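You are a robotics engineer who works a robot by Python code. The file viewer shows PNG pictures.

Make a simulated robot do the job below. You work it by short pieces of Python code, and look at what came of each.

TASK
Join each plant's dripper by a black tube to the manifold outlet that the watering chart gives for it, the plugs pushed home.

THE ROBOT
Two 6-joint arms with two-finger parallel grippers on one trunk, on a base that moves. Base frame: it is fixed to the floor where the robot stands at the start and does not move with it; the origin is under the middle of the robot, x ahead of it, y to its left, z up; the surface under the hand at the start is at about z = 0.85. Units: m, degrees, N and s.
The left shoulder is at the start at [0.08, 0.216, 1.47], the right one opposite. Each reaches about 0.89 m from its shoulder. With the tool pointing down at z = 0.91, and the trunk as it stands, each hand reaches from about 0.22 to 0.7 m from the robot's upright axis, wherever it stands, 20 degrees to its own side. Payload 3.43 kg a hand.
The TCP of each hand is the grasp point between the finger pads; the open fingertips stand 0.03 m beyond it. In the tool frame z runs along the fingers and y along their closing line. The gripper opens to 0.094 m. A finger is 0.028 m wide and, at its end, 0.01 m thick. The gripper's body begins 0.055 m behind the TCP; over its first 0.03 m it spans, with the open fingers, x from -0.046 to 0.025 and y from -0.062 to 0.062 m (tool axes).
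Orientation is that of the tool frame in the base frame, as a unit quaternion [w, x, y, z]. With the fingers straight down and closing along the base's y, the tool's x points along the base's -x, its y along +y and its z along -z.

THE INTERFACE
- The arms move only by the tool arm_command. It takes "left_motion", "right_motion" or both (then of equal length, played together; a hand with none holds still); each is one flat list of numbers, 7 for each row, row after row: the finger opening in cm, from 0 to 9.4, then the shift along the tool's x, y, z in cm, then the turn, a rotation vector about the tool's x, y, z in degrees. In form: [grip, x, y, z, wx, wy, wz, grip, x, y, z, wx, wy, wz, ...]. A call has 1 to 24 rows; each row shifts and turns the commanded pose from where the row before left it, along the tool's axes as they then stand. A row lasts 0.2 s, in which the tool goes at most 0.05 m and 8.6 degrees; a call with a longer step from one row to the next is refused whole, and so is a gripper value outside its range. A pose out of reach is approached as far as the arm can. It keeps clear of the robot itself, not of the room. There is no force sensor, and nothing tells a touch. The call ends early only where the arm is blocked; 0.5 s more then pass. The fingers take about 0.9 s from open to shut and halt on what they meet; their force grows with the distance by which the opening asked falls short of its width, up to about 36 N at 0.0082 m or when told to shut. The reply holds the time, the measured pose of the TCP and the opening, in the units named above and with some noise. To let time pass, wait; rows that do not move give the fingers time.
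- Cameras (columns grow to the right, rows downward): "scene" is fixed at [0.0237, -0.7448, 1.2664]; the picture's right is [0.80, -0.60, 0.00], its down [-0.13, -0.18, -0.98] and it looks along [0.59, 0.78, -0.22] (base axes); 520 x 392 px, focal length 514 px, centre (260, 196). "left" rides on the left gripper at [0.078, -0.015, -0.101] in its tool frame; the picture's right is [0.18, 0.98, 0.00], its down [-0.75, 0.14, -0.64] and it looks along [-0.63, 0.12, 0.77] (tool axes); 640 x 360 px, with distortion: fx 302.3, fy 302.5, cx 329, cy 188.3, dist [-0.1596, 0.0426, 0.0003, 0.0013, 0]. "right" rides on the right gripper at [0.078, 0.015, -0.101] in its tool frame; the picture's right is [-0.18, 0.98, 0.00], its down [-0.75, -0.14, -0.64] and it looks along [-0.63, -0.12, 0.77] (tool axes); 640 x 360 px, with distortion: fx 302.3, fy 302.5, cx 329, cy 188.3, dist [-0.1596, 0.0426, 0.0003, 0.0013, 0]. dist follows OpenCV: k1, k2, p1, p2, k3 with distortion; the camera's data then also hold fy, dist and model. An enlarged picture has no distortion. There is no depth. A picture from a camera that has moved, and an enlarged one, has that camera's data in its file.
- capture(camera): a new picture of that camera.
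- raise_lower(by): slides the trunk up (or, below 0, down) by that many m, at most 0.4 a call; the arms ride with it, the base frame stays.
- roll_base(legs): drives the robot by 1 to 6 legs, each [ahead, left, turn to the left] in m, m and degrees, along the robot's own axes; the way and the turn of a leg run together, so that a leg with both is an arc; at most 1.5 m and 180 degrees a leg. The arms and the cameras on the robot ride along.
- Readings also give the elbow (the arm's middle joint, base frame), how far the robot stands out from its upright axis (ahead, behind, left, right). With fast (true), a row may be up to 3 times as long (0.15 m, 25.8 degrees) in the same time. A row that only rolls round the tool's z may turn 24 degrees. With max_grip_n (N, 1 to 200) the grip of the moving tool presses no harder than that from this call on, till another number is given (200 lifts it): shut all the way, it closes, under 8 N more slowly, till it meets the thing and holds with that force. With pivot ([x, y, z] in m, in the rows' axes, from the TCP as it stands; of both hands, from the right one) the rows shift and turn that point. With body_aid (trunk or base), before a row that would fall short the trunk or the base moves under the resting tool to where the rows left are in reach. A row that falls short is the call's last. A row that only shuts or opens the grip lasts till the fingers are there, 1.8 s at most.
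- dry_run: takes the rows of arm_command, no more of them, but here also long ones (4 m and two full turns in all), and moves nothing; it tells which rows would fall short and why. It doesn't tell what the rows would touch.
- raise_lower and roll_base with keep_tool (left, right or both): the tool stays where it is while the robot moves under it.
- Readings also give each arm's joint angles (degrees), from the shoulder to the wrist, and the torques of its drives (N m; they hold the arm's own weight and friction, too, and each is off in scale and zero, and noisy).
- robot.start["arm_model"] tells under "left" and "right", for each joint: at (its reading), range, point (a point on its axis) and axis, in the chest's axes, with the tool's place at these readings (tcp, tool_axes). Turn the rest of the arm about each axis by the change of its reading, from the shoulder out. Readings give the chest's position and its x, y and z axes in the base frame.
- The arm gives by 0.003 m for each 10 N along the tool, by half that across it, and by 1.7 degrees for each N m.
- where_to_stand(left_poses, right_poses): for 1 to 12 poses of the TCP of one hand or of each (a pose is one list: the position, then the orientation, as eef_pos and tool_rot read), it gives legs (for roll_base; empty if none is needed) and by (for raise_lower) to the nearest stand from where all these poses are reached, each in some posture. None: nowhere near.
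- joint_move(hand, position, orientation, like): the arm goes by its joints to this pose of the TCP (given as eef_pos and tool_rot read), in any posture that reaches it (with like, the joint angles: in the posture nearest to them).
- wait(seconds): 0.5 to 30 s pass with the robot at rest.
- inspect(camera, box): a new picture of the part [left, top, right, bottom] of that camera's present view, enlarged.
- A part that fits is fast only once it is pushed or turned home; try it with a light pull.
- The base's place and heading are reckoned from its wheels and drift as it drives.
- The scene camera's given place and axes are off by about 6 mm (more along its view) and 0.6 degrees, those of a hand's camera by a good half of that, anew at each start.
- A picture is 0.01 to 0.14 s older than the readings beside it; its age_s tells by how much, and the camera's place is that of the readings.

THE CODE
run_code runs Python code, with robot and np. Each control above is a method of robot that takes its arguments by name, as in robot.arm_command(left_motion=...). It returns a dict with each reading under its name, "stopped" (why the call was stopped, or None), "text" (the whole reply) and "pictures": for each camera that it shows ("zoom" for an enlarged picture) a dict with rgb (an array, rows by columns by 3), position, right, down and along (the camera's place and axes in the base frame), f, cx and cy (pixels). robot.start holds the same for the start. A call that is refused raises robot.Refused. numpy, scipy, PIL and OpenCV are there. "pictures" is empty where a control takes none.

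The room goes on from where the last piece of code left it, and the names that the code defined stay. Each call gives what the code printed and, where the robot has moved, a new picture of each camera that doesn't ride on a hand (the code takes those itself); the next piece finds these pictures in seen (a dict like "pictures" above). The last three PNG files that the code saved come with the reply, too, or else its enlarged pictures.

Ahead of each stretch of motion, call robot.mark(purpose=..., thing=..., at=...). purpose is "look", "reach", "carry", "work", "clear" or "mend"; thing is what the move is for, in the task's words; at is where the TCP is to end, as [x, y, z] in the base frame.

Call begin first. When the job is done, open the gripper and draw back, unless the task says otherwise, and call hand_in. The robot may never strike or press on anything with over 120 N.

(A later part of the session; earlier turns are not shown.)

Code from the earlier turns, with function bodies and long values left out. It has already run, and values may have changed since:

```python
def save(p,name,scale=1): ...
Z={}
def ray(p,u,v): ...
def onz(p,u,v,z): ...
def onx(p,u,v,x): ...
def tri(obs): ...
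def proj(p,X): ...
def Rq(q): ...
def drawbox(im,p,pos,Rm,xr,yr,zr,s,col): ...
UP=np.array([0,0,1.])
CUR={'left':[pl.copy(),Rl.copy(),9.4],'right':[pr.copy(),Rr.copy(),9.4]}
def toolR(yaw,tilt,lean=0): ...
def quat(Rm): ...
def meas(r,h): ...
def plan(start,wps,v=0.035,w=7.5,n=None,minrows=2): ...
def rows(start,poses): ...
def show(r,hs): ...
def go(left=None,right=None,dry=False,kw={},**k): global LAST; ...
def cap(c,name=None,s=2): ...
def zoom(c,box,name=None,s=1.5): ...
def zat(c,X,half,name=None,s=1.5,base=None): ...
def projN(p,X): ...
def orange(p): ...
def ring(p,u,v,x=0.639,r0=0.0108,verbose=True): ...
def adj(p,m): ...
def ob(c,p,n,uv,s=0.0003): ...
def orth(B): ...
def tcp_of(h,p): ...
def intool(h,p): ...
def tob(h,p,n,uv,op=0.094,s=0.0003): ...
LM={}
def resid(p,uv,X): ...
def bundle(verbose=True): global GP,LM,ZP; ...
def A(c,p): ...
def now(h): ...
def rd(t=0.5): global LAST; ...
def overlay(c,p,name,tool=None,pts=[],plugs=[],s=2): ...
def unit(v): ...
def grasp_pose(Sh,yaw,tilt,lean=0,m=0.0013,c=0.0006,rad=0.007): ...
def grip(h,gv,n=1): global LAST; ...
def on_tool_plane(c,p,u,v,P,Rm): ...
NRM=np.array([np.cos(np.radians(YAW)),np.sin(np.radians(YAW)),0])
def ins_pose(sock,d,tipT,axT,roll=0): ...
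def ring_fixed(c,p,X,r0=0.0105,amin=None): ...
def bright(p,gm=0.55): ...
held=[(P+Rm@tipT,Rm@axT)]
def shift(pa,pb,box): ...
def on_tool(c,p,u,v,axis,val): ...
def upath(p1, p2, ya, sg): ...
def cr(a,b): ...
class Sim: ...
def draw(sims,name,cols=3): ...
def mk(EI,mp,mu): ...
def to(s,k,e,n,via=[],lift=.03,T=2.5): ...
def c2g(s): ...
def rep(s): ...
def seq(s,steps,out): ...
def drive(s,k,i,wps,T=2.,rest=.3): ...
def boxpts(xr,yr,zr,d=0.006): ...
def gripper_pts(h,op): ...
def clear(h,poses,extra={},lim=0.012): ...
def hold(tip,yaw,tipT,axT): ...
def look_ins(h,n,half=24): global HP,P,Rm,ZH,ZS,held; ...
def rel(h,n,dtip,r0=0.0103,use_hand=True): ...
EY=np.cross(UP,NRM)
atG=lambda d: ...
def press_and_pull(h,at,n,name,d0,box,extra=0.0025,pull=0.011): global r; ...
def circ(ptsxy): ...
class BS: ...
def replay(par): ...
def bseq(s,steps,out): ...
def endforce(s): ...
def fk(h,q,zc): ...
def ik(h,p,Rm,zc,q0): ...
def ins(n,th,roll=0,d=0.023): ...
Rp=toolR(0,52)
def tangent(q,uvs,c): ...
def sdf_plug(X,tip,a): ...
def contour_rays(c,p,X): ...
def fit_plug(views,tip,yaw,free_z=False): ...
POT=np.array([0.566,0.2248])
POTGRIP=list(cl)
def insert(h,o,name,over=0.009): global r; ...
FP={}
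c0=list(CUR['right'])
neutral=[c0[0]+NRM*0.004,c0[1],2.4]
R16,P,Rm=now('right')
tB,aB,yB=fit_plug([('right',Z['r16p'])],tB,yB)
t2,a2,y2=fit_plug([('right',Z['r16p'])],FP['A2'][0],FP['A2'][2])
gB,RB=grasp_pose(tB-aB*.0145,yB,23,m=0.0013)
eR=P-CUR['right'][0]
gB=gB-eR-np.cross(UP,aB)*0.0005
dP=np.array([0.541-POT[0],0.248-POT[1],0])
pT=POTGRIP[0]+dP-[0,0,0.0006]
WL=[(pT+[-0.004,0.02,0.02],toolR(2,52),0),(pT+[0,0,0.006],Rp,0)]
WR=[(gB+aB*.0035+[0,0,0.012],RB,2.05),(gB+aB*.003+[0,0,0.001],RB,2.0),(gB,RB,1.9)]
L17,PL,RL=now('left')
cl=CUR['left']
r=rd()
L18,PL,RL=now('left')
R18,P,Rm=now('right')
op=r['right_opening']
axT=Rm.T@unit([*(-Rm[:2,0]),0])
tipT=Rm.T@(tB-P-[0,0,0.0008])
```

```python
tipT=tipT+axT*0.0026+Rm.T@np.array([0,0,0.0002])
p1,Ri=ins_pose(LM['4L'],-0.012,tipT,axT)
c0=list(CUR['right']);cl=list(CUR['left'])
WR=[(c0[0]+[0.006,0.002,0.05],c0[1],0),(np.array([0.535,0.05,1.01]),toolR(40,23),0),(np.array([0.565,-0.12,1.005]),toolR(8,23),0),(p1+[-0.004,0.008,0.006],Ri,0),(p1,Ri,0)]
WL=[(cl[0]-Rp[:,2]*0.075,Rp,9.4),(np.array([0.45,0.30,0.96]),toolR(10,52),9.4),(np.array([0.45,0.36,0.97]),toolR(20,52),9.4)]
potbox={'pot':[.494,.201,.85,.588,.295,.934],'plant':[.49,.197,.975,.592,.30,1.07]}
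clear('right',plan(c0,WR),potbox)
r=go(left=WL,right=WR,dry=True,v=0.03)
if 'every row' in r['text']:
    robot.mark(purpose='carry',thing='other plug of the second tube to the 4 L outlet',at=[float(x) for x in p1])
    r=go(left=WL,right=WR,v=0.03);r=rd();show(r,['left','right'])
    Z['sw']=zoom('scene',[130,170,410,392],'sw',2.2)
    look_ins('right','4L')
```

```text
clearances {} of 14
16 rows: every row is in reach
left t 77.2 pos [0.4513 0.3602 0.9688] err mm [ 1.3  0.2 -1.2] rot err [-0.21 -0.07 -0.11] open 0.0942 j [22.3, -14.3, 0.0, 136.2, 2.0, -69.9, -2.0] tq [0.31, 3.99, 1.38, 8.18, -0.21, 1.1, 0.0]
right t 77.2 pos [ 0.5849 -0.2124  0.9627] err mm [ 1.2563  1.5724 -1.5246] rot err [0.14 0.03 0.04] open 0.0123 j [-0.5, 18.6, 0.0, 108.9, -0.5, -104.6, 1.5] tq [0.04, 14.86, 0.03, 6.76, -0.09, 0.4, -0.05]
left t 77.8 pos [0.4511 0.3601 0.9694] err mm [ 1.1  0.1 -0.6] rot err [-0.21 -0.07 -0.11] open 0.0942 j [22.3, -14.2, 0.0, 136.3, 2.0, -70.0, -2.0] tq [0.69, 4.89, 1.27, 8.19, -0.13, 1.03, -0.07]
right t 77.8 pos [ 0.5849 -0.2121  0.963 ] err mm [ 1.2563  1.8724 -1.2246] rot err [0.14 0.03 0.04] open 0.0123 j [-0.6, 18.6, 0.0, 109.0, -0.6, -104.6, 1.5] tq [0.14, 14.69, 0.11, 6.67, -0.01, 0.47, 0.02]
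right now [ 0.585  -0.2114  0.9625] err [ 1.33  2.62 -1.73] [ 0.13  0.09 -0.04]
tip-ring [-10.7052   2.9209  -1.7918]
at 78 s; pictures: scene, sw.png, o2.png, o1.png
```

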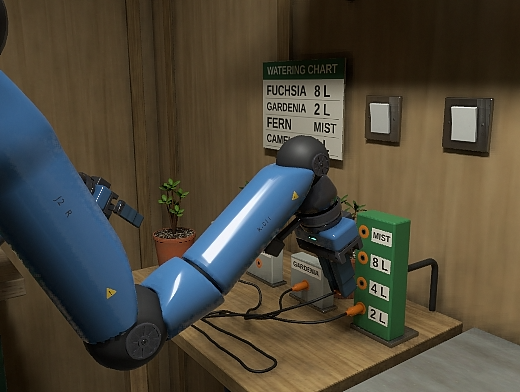

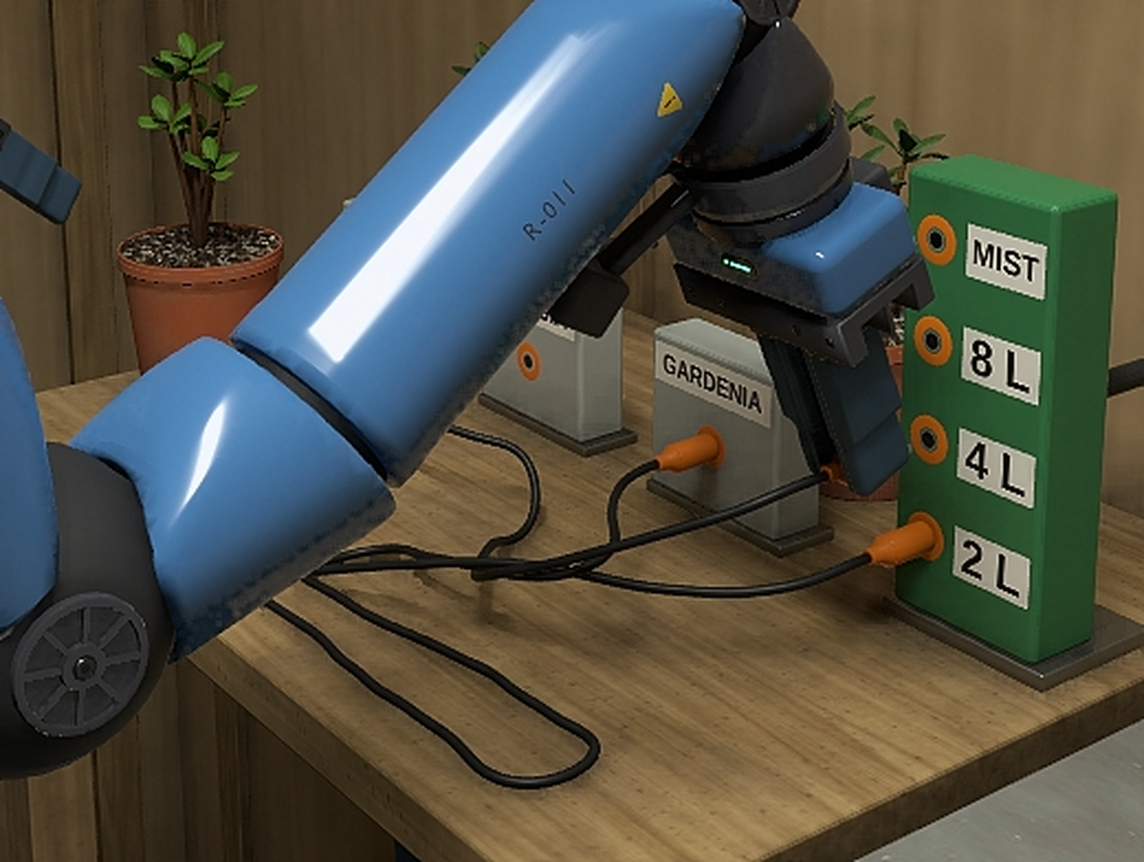

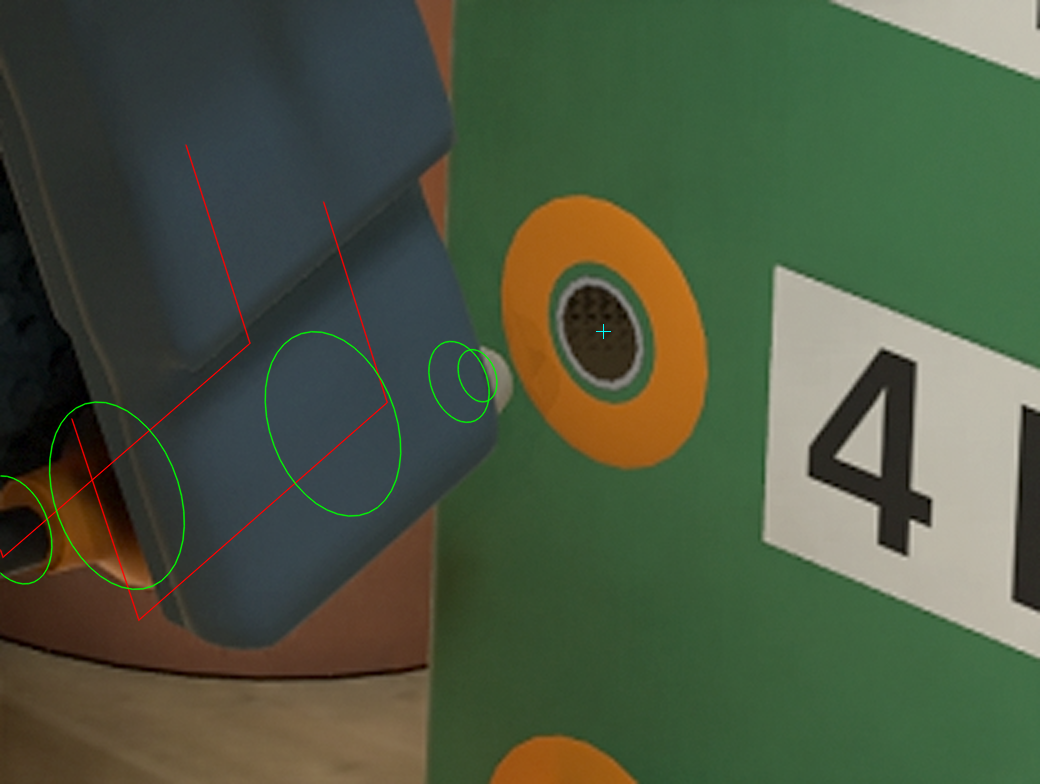

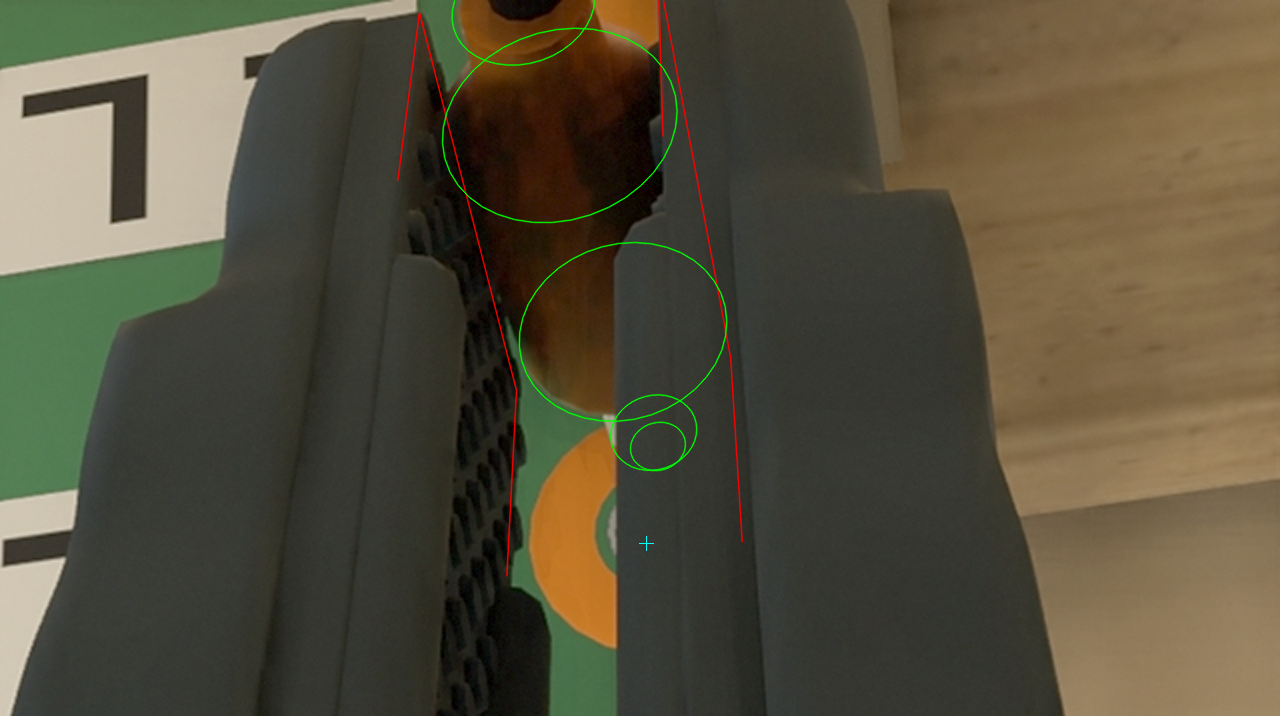

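```python
old=projN(A('scene',ZS),held[0][0])[0]*2
tipT=tipT-axT*0.0005+Rm.T@np.array([0,0,-0.0002]);held=[(P+Rm@tipT,Rm@axT)]
o=rel('right','4L',old+[15,3]-projN(A('scene',ZS),held[0][0])[0]*2,r0=0.0105)
if np.abs(o[1:]).max()<0.003:
    I=insert('right',o,'the 4 L outlet')
    look_ins('right','4L')
```

```text
scene ring shift mm [-0.   -0.01 -0.05] n 180 inl 180
right ring shift mm [ 0.03  1.52 -1.07] n 67 inl 67
tip-hole along,left,up [-10.74   1.21  -1.5 ] res [-0.1 -0.   0.3 -0.4  0.5 -1.5  0.5]
right t 79.0 pos [ 0.6013 -0.2145  0.9644] err mm [-0.0548  1.0888 -1.4732] rot err [0.41 0.25 0.45] open 0.0123 j [-0.1, 21.2, 0.0, 105.3, -0.1, -103.7, 1.1] tq [1.9, 16.74, -0.01, 6.94, -0.68, 1.33, 0.03]
depth mm 5.7 wrist torque change 0.86
right t 80.3 pos [ 0.6118 -0.2143  0.9647] err mm [-6.0506  1.6632 -1.1732] rot err [0.33 0.97 0.31] open 0.0118 j [-0.1, 23.2, 0.0, 101.9, -0.2, -103.3, 1.1] tq [1.51, 22.66, 0.27, 7.63, -0.78, 3.87, 0.05]
right t 80.8 pos [ 0.612  -0.2142  0.9647] err mm [-5.8506  1.7632 -1.1732] rot err [0.26 0.97 0.07] open 0.0125 j [-0.2, 23.2, 0.0, 101.9, -0.2, -103.3, 1.3] tq [1.33, 21.96, 0.24, 7.64, -0.64, 4.19, -0.1]
depth mm 16.4 wrist torque change 3.72
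right now [ 0.6128 -0.2129  0.9657] err [-5.06  3.04 -0.19] [0.32 1.05 0.02]
tip-ring [16.1609  1.4985  0.511 ]
at 81 s; pictures: scene, o2.png, o1.png
```

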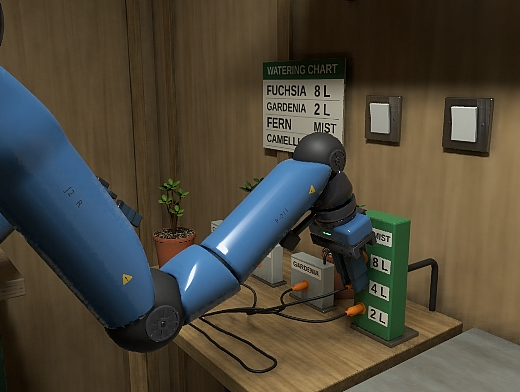

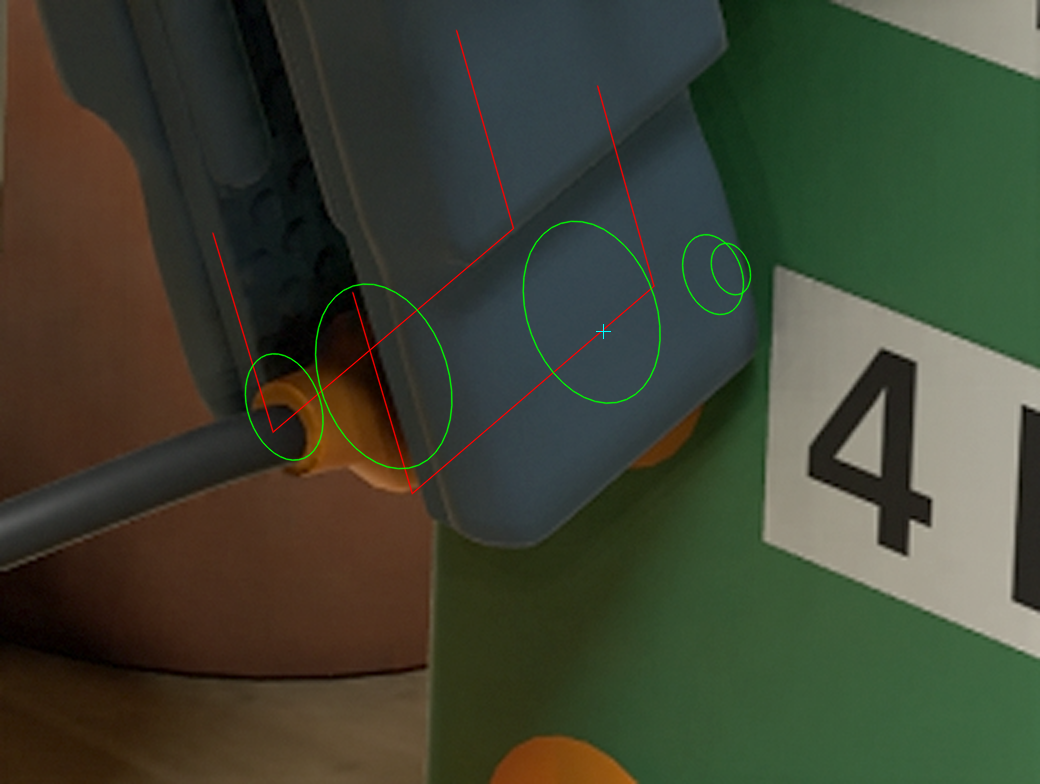

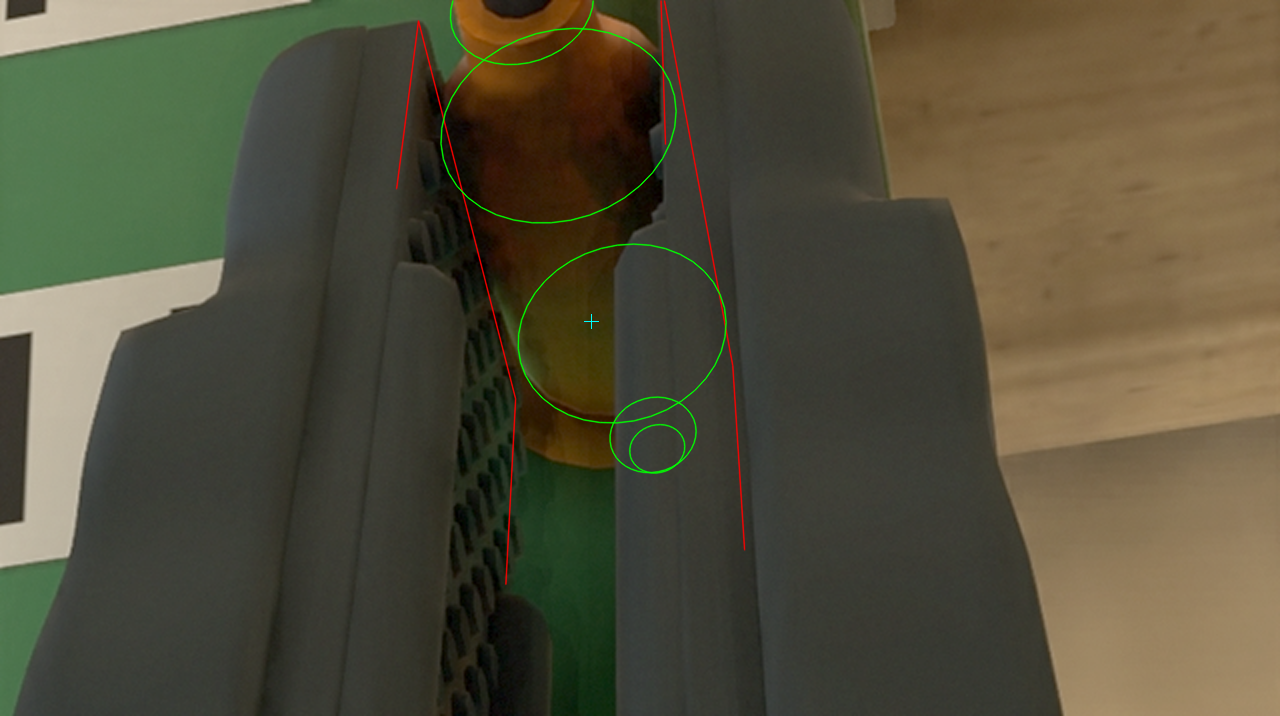

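```python
press_and_pull('right',I['at'],'4L','the 4 L outlet',0.0235,(125,185,205,250),extra=0,pull=0.0098)
```

```text
right t 81.6 pos [ 0.6115 -0.2142  0.9643] err mm [ 3.4469  1.5408 -1.5732] rot err [0.21 0.14 0.29] open 0.0125 j [-0.2, 22.2, 0.0, 103.7, -0.2, -102.9, 1.2] tq [2.41, 15.18, 0.24, 7.08, -0.78, 0.5, 0.04]
right t 82.1 pos [ 0.6114 -0.2143  0.9643] err mm [ 3.3469  1.4408 -1.5732] rot err [ 0.38 -0.09  0.56] open 0.0125 j [-0.1, 22.2, 0.0, 103.6, 0.0, -102.7, 1.0] tq [1.74, 15.15, 0.27, 7.4, -0.93, 0.16, 0.11]
pulled: moved mm 0.024856274686760237 (array([0.1133, 3.3193], dtype=float32), 0.947)
at 82 s; pictures: scene, o2.png
```

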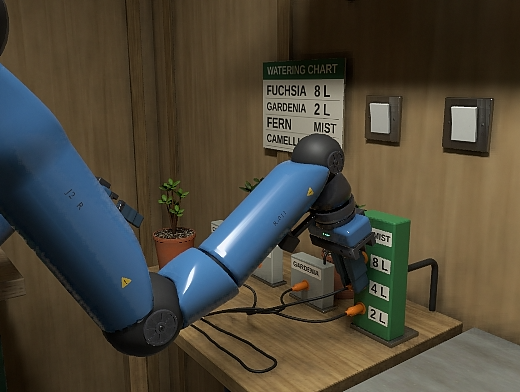

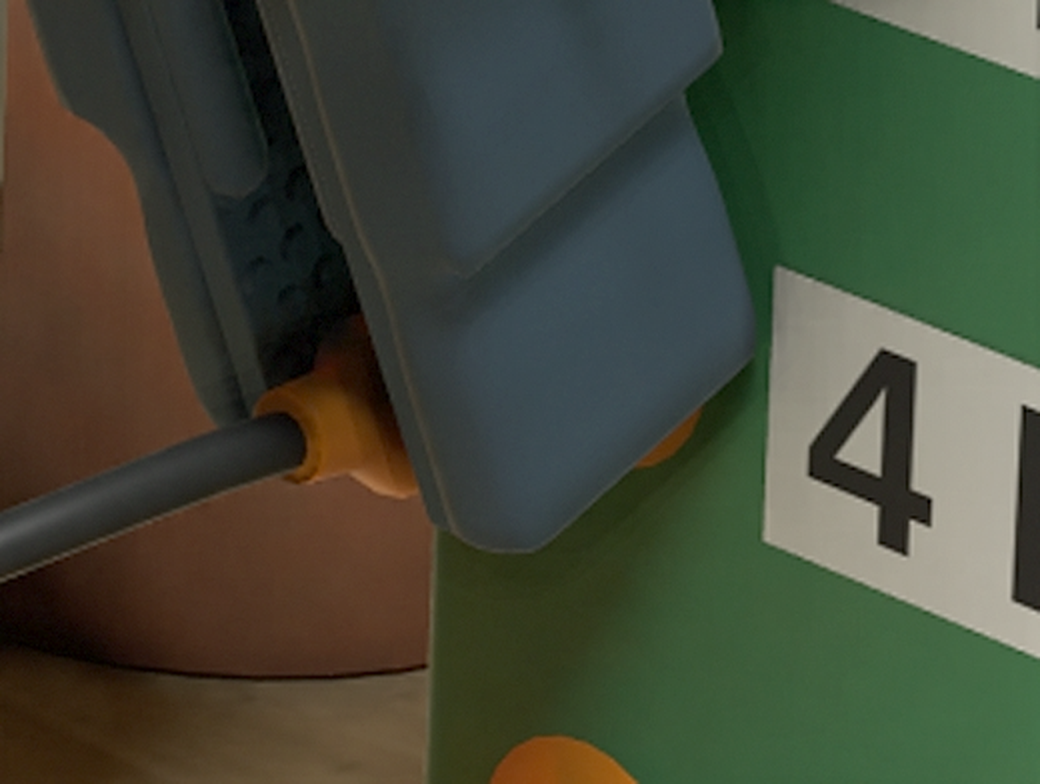

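```python
ref=zat('scene',LM['4L']-NRM*.015,24)
r=go(right=[I['at'](0.0235-0.0114)],n=1);r=rd();show(r,['right'])
print(shift(ref,zat('scene',LM['4L']-NRM*.015,24),(125,185,205,250)))
R19=cap('right','r19');L19=cap('left','l19')
```

```text
right t 82.6 pos [ 0.6103 -0.2144  0.9659] err mm [3.8465 1.3045 0.0268] rot err [ 0.32 -0.2   0.31] open 0.0125 j [-0.1, 21.9, 0.0, 104.0, -0.2, -102.6, 1.1] tq [1.68, 13.19, -0.02, 6.87, -0.69, -0.57, 0.05]
right t 83.1 pos [ 0.6099 -0.2144  0.9659] err mm [3.4465 1.3045 0.0268] rot err [ 0.32 -0.22  0.31] open 0.0125 j [-0.1, 21.9, 0.0, 104.0, -0.1, -102.6, 1.1] tq [1.94, 14.1, 0.03, 7.12, -0.86, -0.56, 0.1]
(array([-1.7787,  0.9626], dtype=float32), 0.963)
at 83 s; pictures: scene, r19.png, l19.png
```

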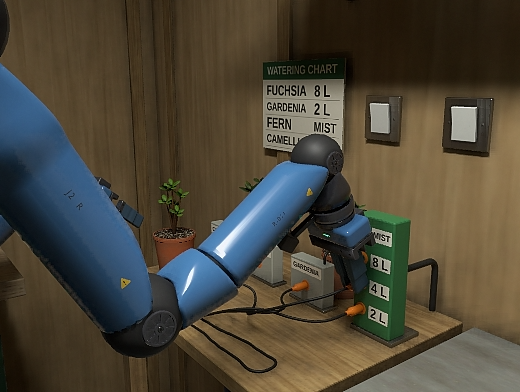

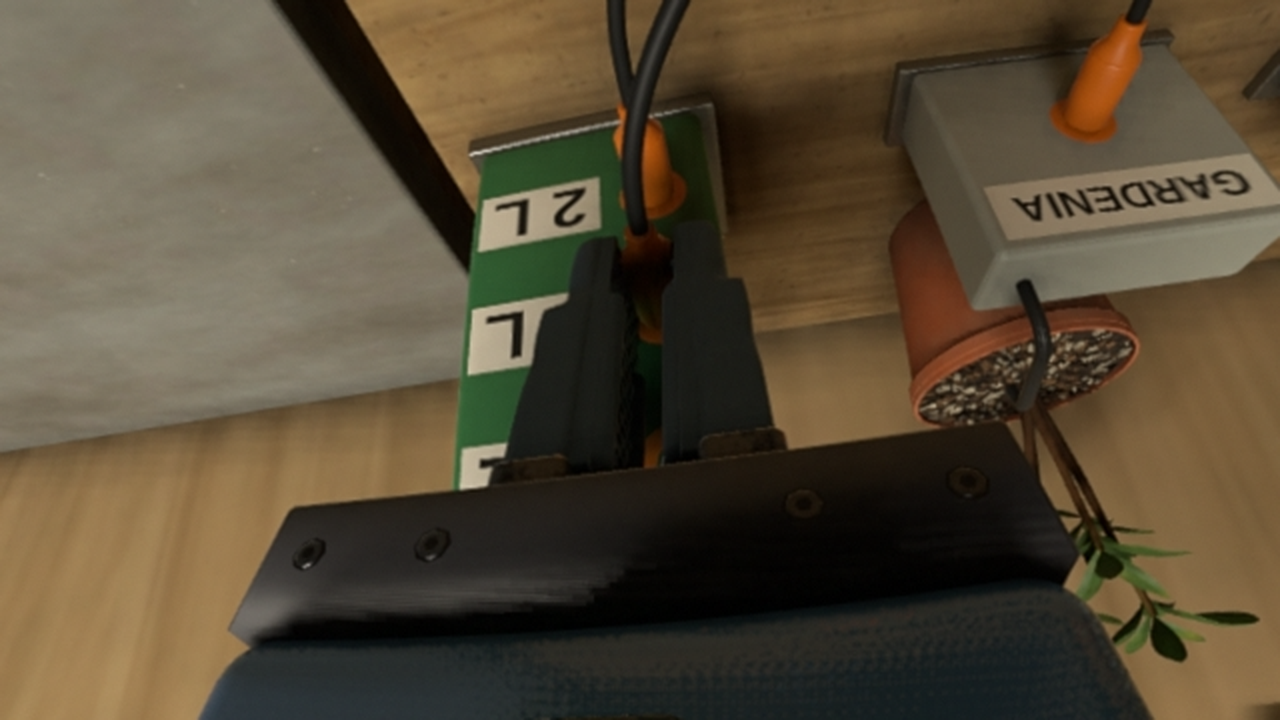

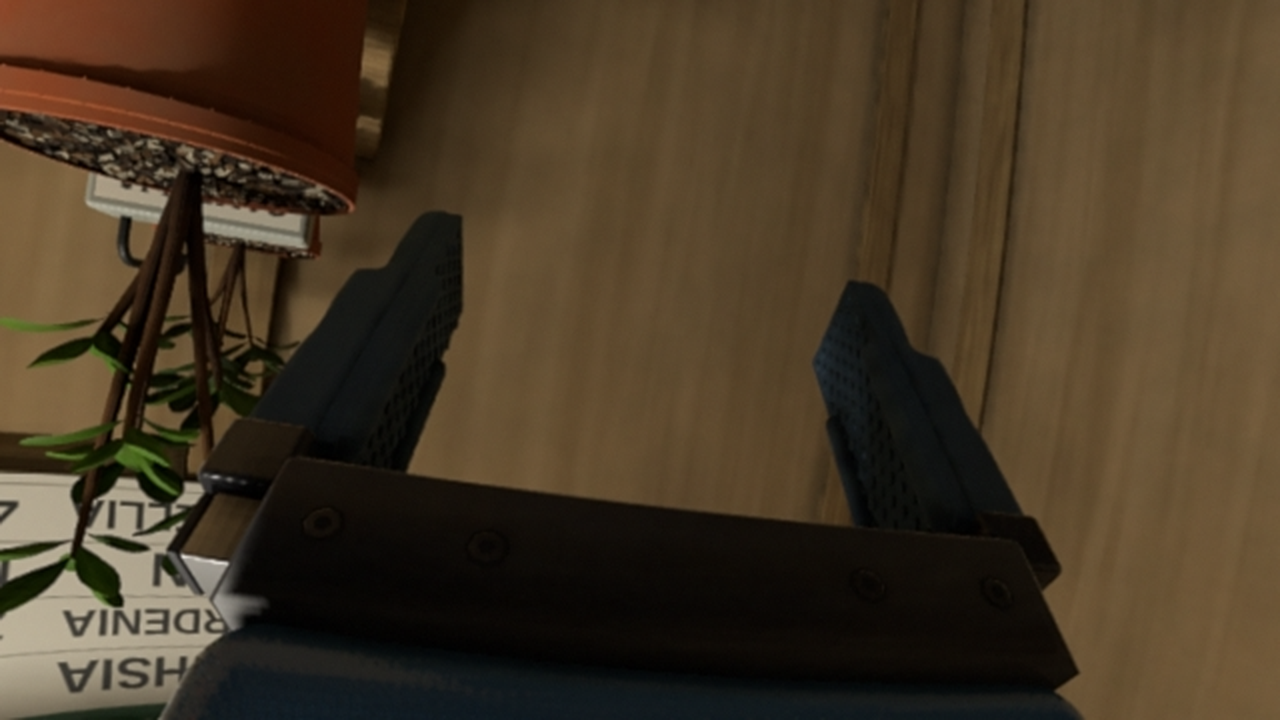

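```python
c0=list(CUR['right']);neutral=[c0[0]+NRM*0.0028+EY*0.001,c0[1],2.5]
gA,RA=grasp_pose(t2-a2*.0145,y2,17,m=0.005)
WR=[(neutral[0]+[-0.02,0.002,0.026],c0[1],2.5),(np.array([0.53,-0.08,0.99]),toolR(35,22),2.5),(gA+[0.004,-0.012,0.055],RA,2.5)]
clear('right',plan(neutral,WR),{'plug4L':[.575,-.222,.931,.636,-.208,.945]})
r=go(right=WR,dry=True)
if 'every row' in r['text']:
    robot.mark(purpose='clear',thing='plug in the 4 L outlet',at=[float(x) for x in WR[0][0]])
    r=go(right=[tuple(neutral)],n=1);r=grip('right',2.5)
    robot.mark(purpose='reach',thing='plug of the third tube',at=[float(x) for x in gA])
    r=go(right=WR);r=rd();show(r,['right'])
    R20,P,Rm=now('right');save(R20,'r20.png',2)
    Z['sw']=zoom('scene',[130,220,410,392],'sw',2.2)
```

```text
clearances {('fingers', 'plug4L'): (7.0, 0)} of 13
13 rows: every row is in reach
right t 83.9 pos [ 0.6109 -0.2148  0.9652] err mm [ 1.6245 -0.0317 -0.6732] rot err [ 0.05  0.03 -0.09] open 0.0253 j [-0.3, 22.2, 0.0, 103.6, -0.6, -102.8, 1.4] tq [0.1, 15.06, -0.28, 6.53, -0.04, 0.42, -0.02]
right t 84.1 pos [ 0.6107 -0.2146  0.9652] err mm [ 1.4245  0.1683 -0.6732] rot err [-0.04  0.03 -0.23] open 0.0253 j [-0.3, 22.2, 0.0, 103.6, -0.6, -102.8, 1.4] tq [0.17, 15.18, 0.18, 6.5, 0.01, 0.37, 0.06]
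right t 87.2 pos [0.4673 0.0683 0.9362] err mm [ 1.0119  1.375  -0.896 ] rot err [0.15 0.02 0.02] open 0.0253 j [-30.7, 18.9, 0.0, 104.4, 13.8, -111.3, -42.8] tq [0.7, 14.23, 0.03, 6.27, 0.31, 0.06, -0.06]
right t 87.7 pos [0.4675 0.068  0.9363] err mm [ 1.2119  1.075  -0.796 ] rot err [ 0.06 -0.03 -0.16] open 0.0253 j [-30.6, 18.9, 0.0, 104.4, 13.9, -111.3, -42.8] tq [0.16, 13.84, 0.03, 6.66, 0.23, 0.24, 0.01]
right now [0.4695 0.0685 0.9352] err [ 3.22  1.55 -1.88] [ 0.07 -0.13 -0.17]
at 88 s; pictures: scene, r20.png, sw.png
```

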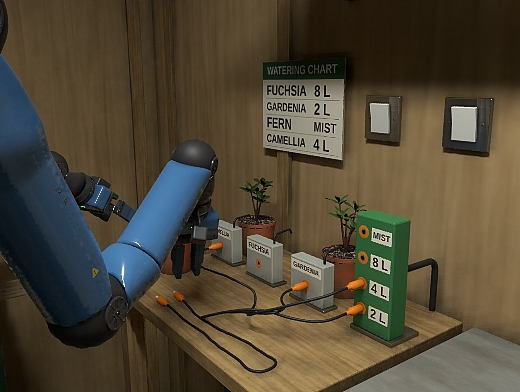

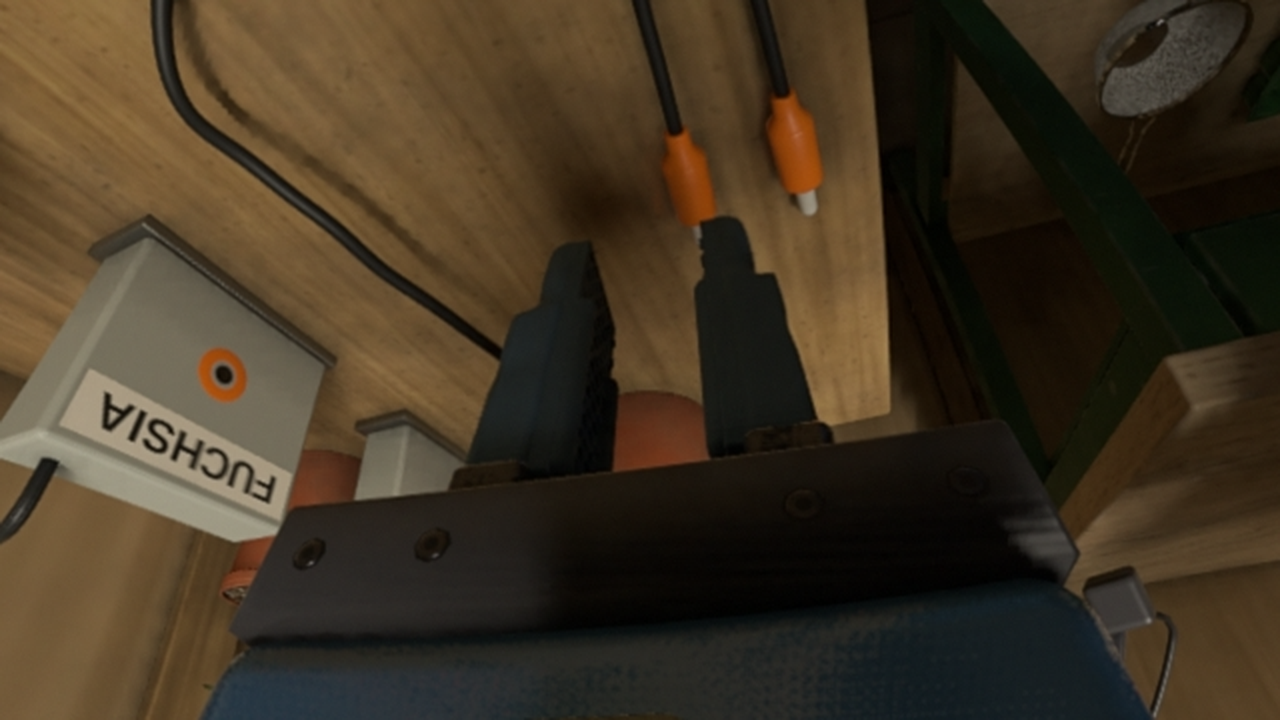

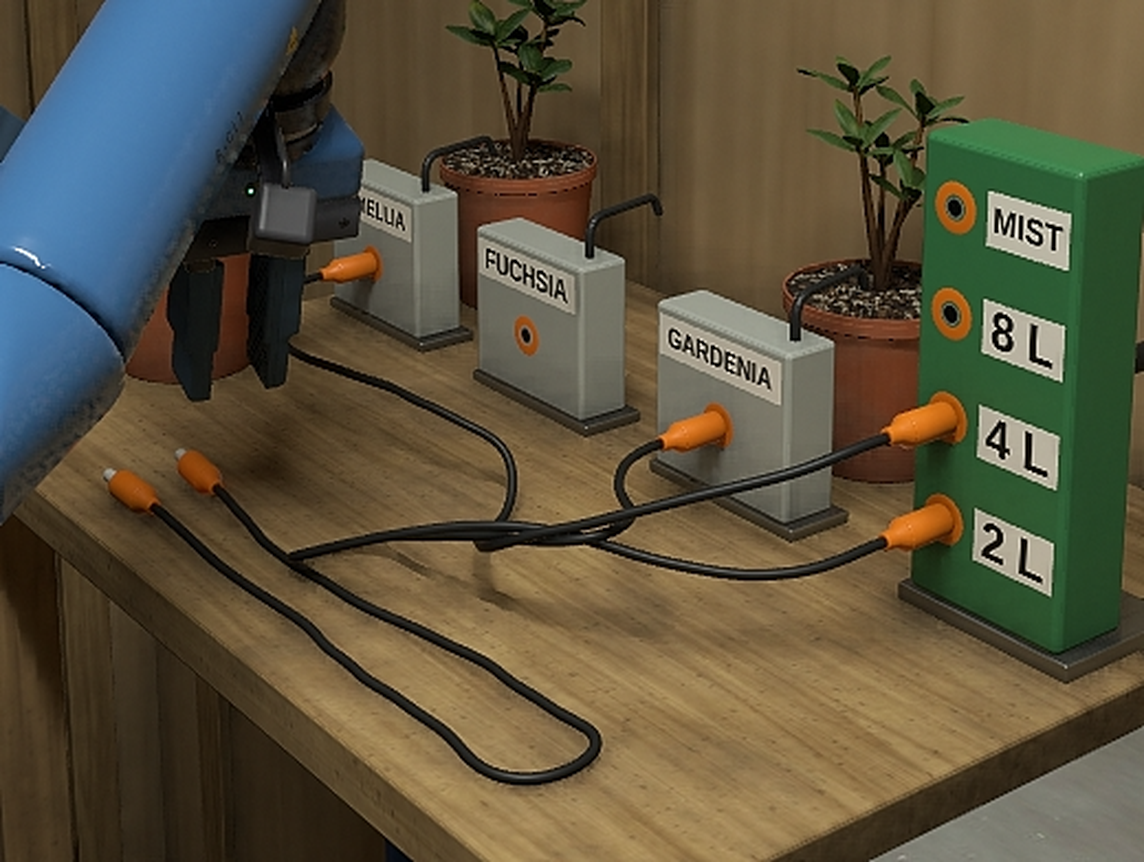

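```python
Z['r20p']=zoom('right',[300,35,440,125]);Z['s20']=zoom('scene',[145,275,205,320])
tA,aA,yA=fit_plug([('right',Z['r20p'])],[.463,.119],80);t1,a1,y1=fit_plug([('right',Z['r20p'])],[.426,.118],89)
overlay('right',bright(Z['r20p'],.8),'o1',(P,Rm,r['right_opening']),plugs=[(tA,aA),(t1,a1)])
overlay('scene',Z['s20'],'o2',plugs=[(tA,aA),(t1,a1)])
ts,as_,ys=fit_plug([('scene',Z['s20'])],tA,yA);fit_plug([('scene',Z['s20'])],t1,y1)
```

```text
plug tip [0.4656 0.1197 0.8565] yaw 83.9 pitch 0.0 inliers 0.35
plug tip [0.4277 0.1194 0.8565] yaw 89.6 pitch 0.0 inliers 0.83
plug tip [0.4636 0.1188 0.8565] yaw 83.5 pitch 0.0 inliers 0.82
plug tip [0.4253 0.1185 0.8565] yaw 90.2 pitch 0.0 inliers 0.85
at 88 s; pictures: o1.png, o2.png
```

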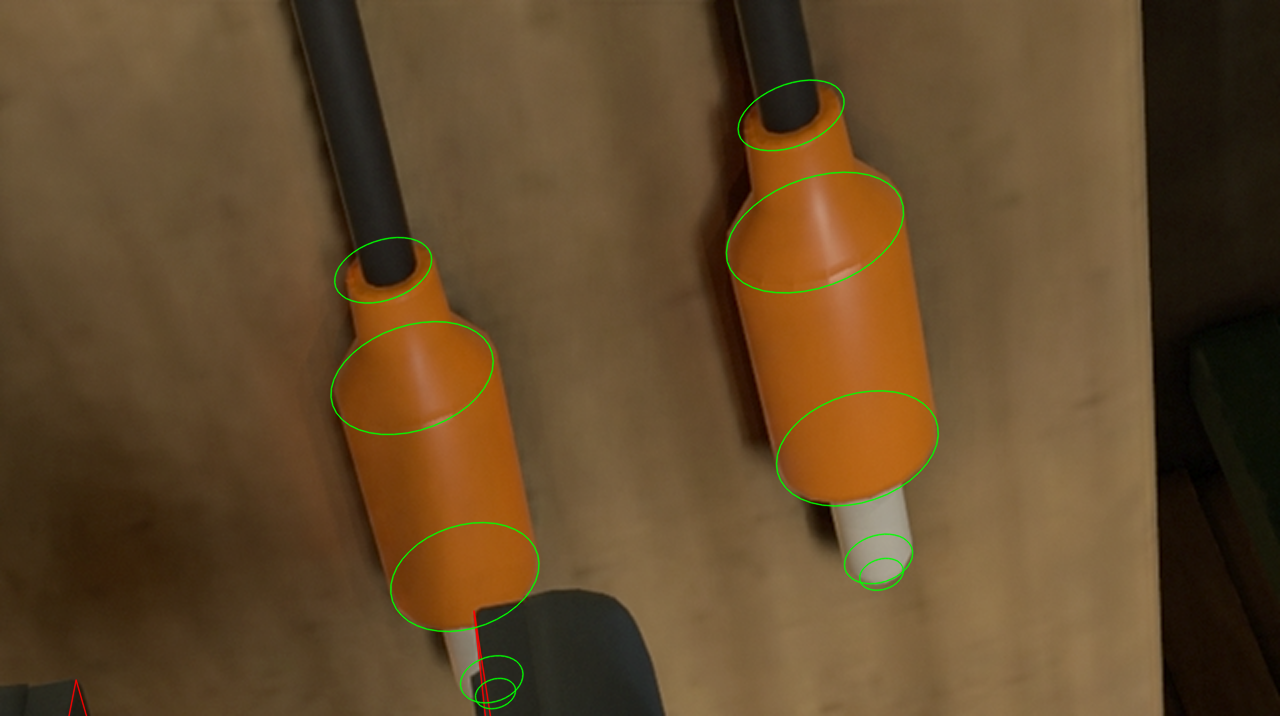

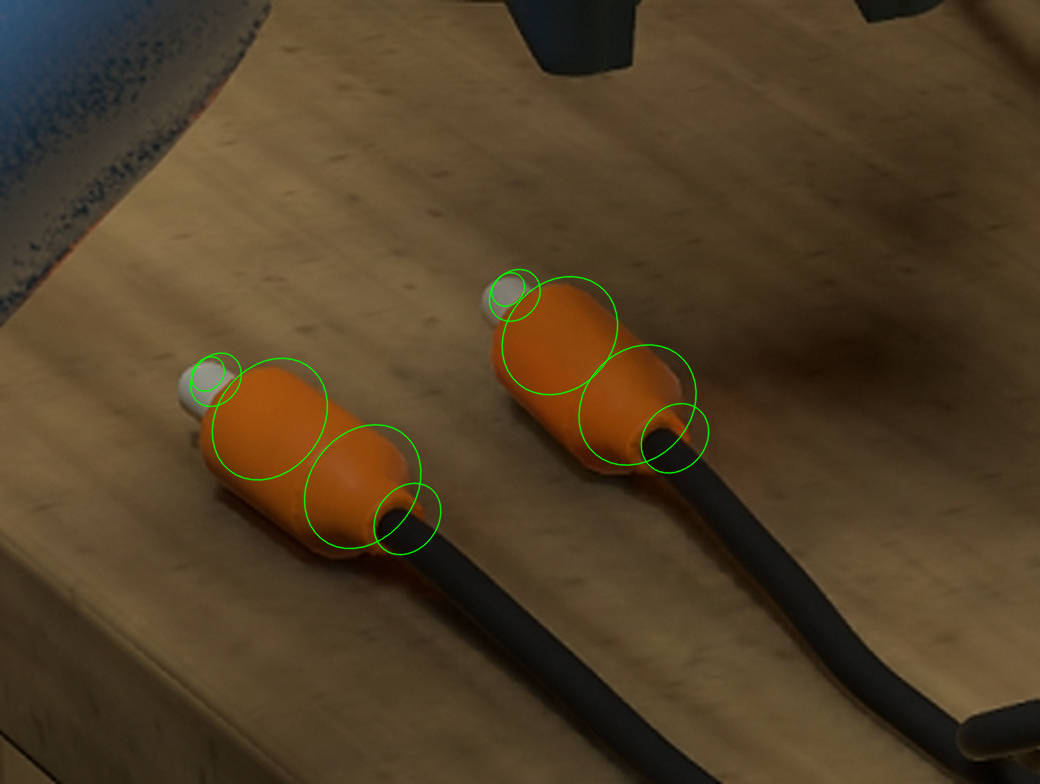

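```python
gA,RA=grasp_pose(tA-aA*.0148,yA,17,m=0.005);eR=P-CUR['right'][0];eR[2]=0.0002;gA=gA-eR
r=go(right=[(gA+[0,0,0.017],RA,2.4),(gA,RA,2.4)],v=0.016)
r=grip('right',0)
R21,P,Rm=now('right');op=r['right_opening']
axT=Rm.T@unit([*(-Rm[:2,0]),0]);tipT=np.array([-0.0322,0,0.0366])
Z['r21p']=zoom('right',[280,95,380,185]);overlay('right',bright(Z['r21p'],.65),'o1',(P,Rm,op),plugs=[(P+Rm@tipT,Rm@axT)])
Z['s21']=zoom('scene',[150,270,205,315]);overlay('scene',bright(Z['s21'],.7),'o2',(P,Rm,op),plugs=[(P+Rm@tipT,Rm@axT)])
```

```text
right t 89.1 pos [0.4594 0.0774 0.8825] err mm [1.4312 0.4266 0.604 ] rot err [0.18 0.1  0.48] open 0.0241 j [-31.9, 16.0, 0.0, 98.3, 13.9, -103.3, -47.8] tq [0.82, 12.07, 0.03, 6.51, 0.03, -0.07, 0.0]
right t 89.9 pos [0.4595 0.077  0.8825] err mm [1.5312 0.0266 0.604 ] rot err [0.1  0.02 0.47] open 0.0121 j [-31.9, 16.0, 0.0, 98.3, 13.8, -103.3, -47.8] tq [-0.03, 12.03, 0.1, 5.92, 0.16, 0.06, 0.05]
right now [0.4588 0.0783 0.8823] err [0.88 1.34 0.38] [-0.05 -0.06  0.2 ]
at 90 s; pictures: scene, o1.png, o2.png
```

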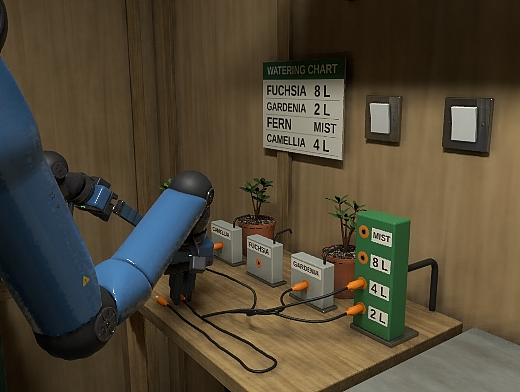

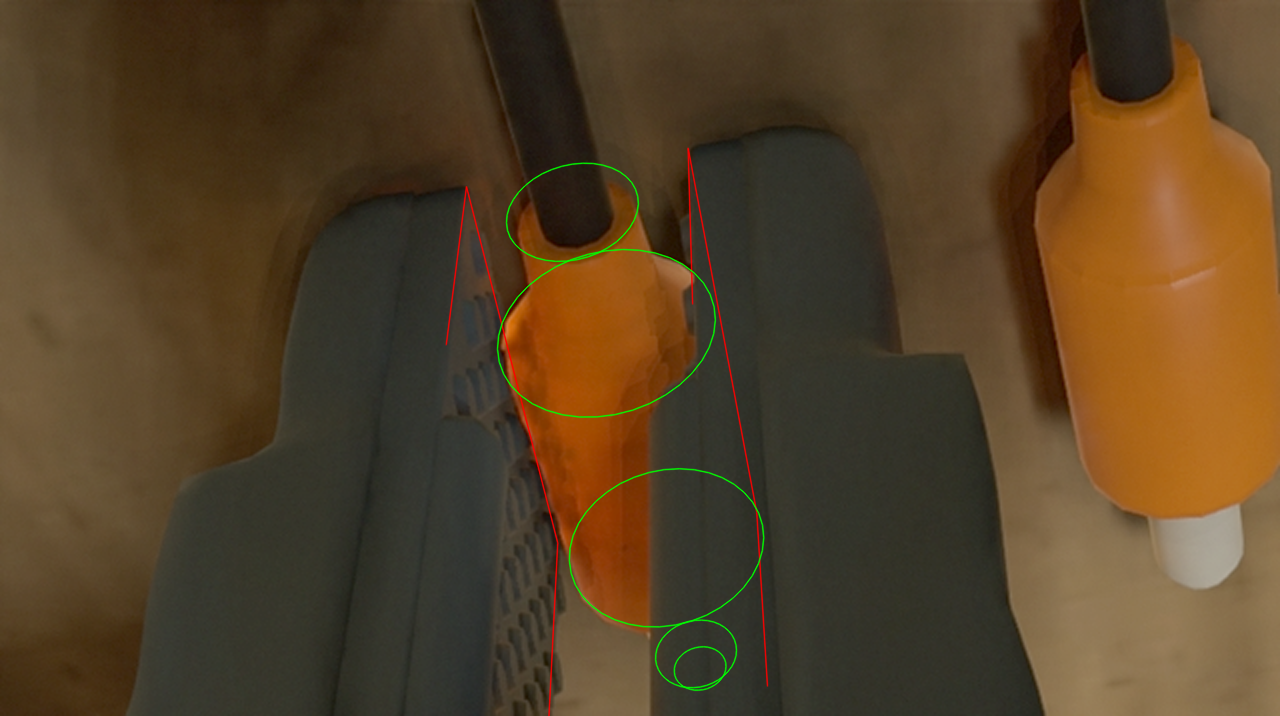

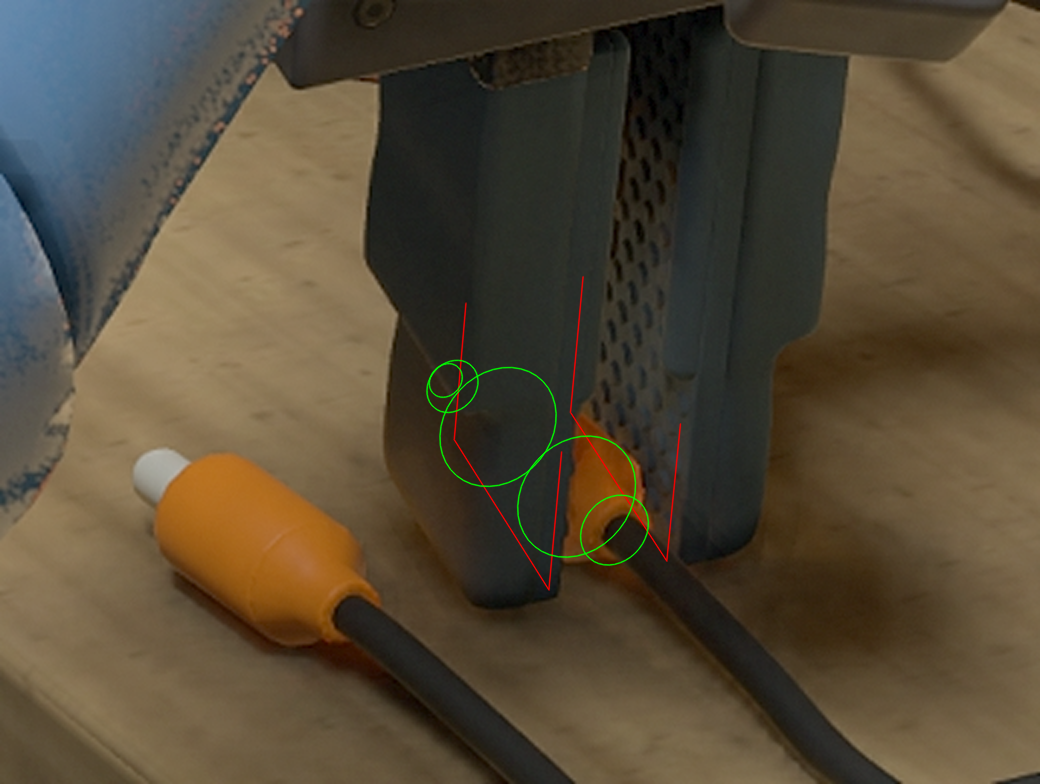

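```python
tipT=tipT+axT*0.0007
p1,Ri=ins_pose(LM['F'],-0.012,tipT,axT)
c0=list(CUR['right'])
WR=[(c0[0]+[0.015,-0.002,0.03],c0[1],0),(np.array([0.535,0.072,0.935]),toolR(55,17),0),(np.array([0.578,0.075,0.922]),toolR(8,17),0),(p1,Ri,0)]
clear('right',plan(c0,WR),potbox)
r=go(right=WR,dry=True,v=0.025)
if 'every row' in r['text']:
    robot.mark(purpose='carry',thing='plug of the third tube to the Fuchsia dripper',at=[float(x) for x in p1])
    r=go(right=WR,v=0.025);r=rd();show(r,['right'])
    Z['sw']=zoom('scene',[130,220,410,392],'sw',2.2)
    look_ins('right','F')
```

```text
clearances {} of 14
14 rows: every row is in reach
right t 93.2 pos [0.5907 0.0754 0.9157] err mm [ 1.1582 -0.9826  1.5061] rot err [ 0.07 -0.06  0.04] open 0.0122 j [-33.0, 32.6, 0.0, 77.7, -9.5, -95.9, 32.1] tq [0.16, 19.03, -0.01, 6.97, -0.12, 0.18, 0.0]
right t 93.7 pos [0.5908 0.0754 0.9157] err mm [ 1.2582 -0.9826  1.5061] rot err [ 0.07 -0.06  0.04] open 0.0121 j [-33.0, 32.6, 0.0, 77.8, -9.4, -96.0, 32.0] tq [0.02, 18.41, -0.03, 7.03, -0.07, 0.3, -0.04]
right now [0.5908 0.0763 0.9129] err [ 1.24 -0.09 -1.26] [ 0.01 -0.04  0.07]
tip-ring [-10.7366   0.2345  -1.2307]
at 94 s; pictures: scene, sw.png, o2.png, o1.png
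```

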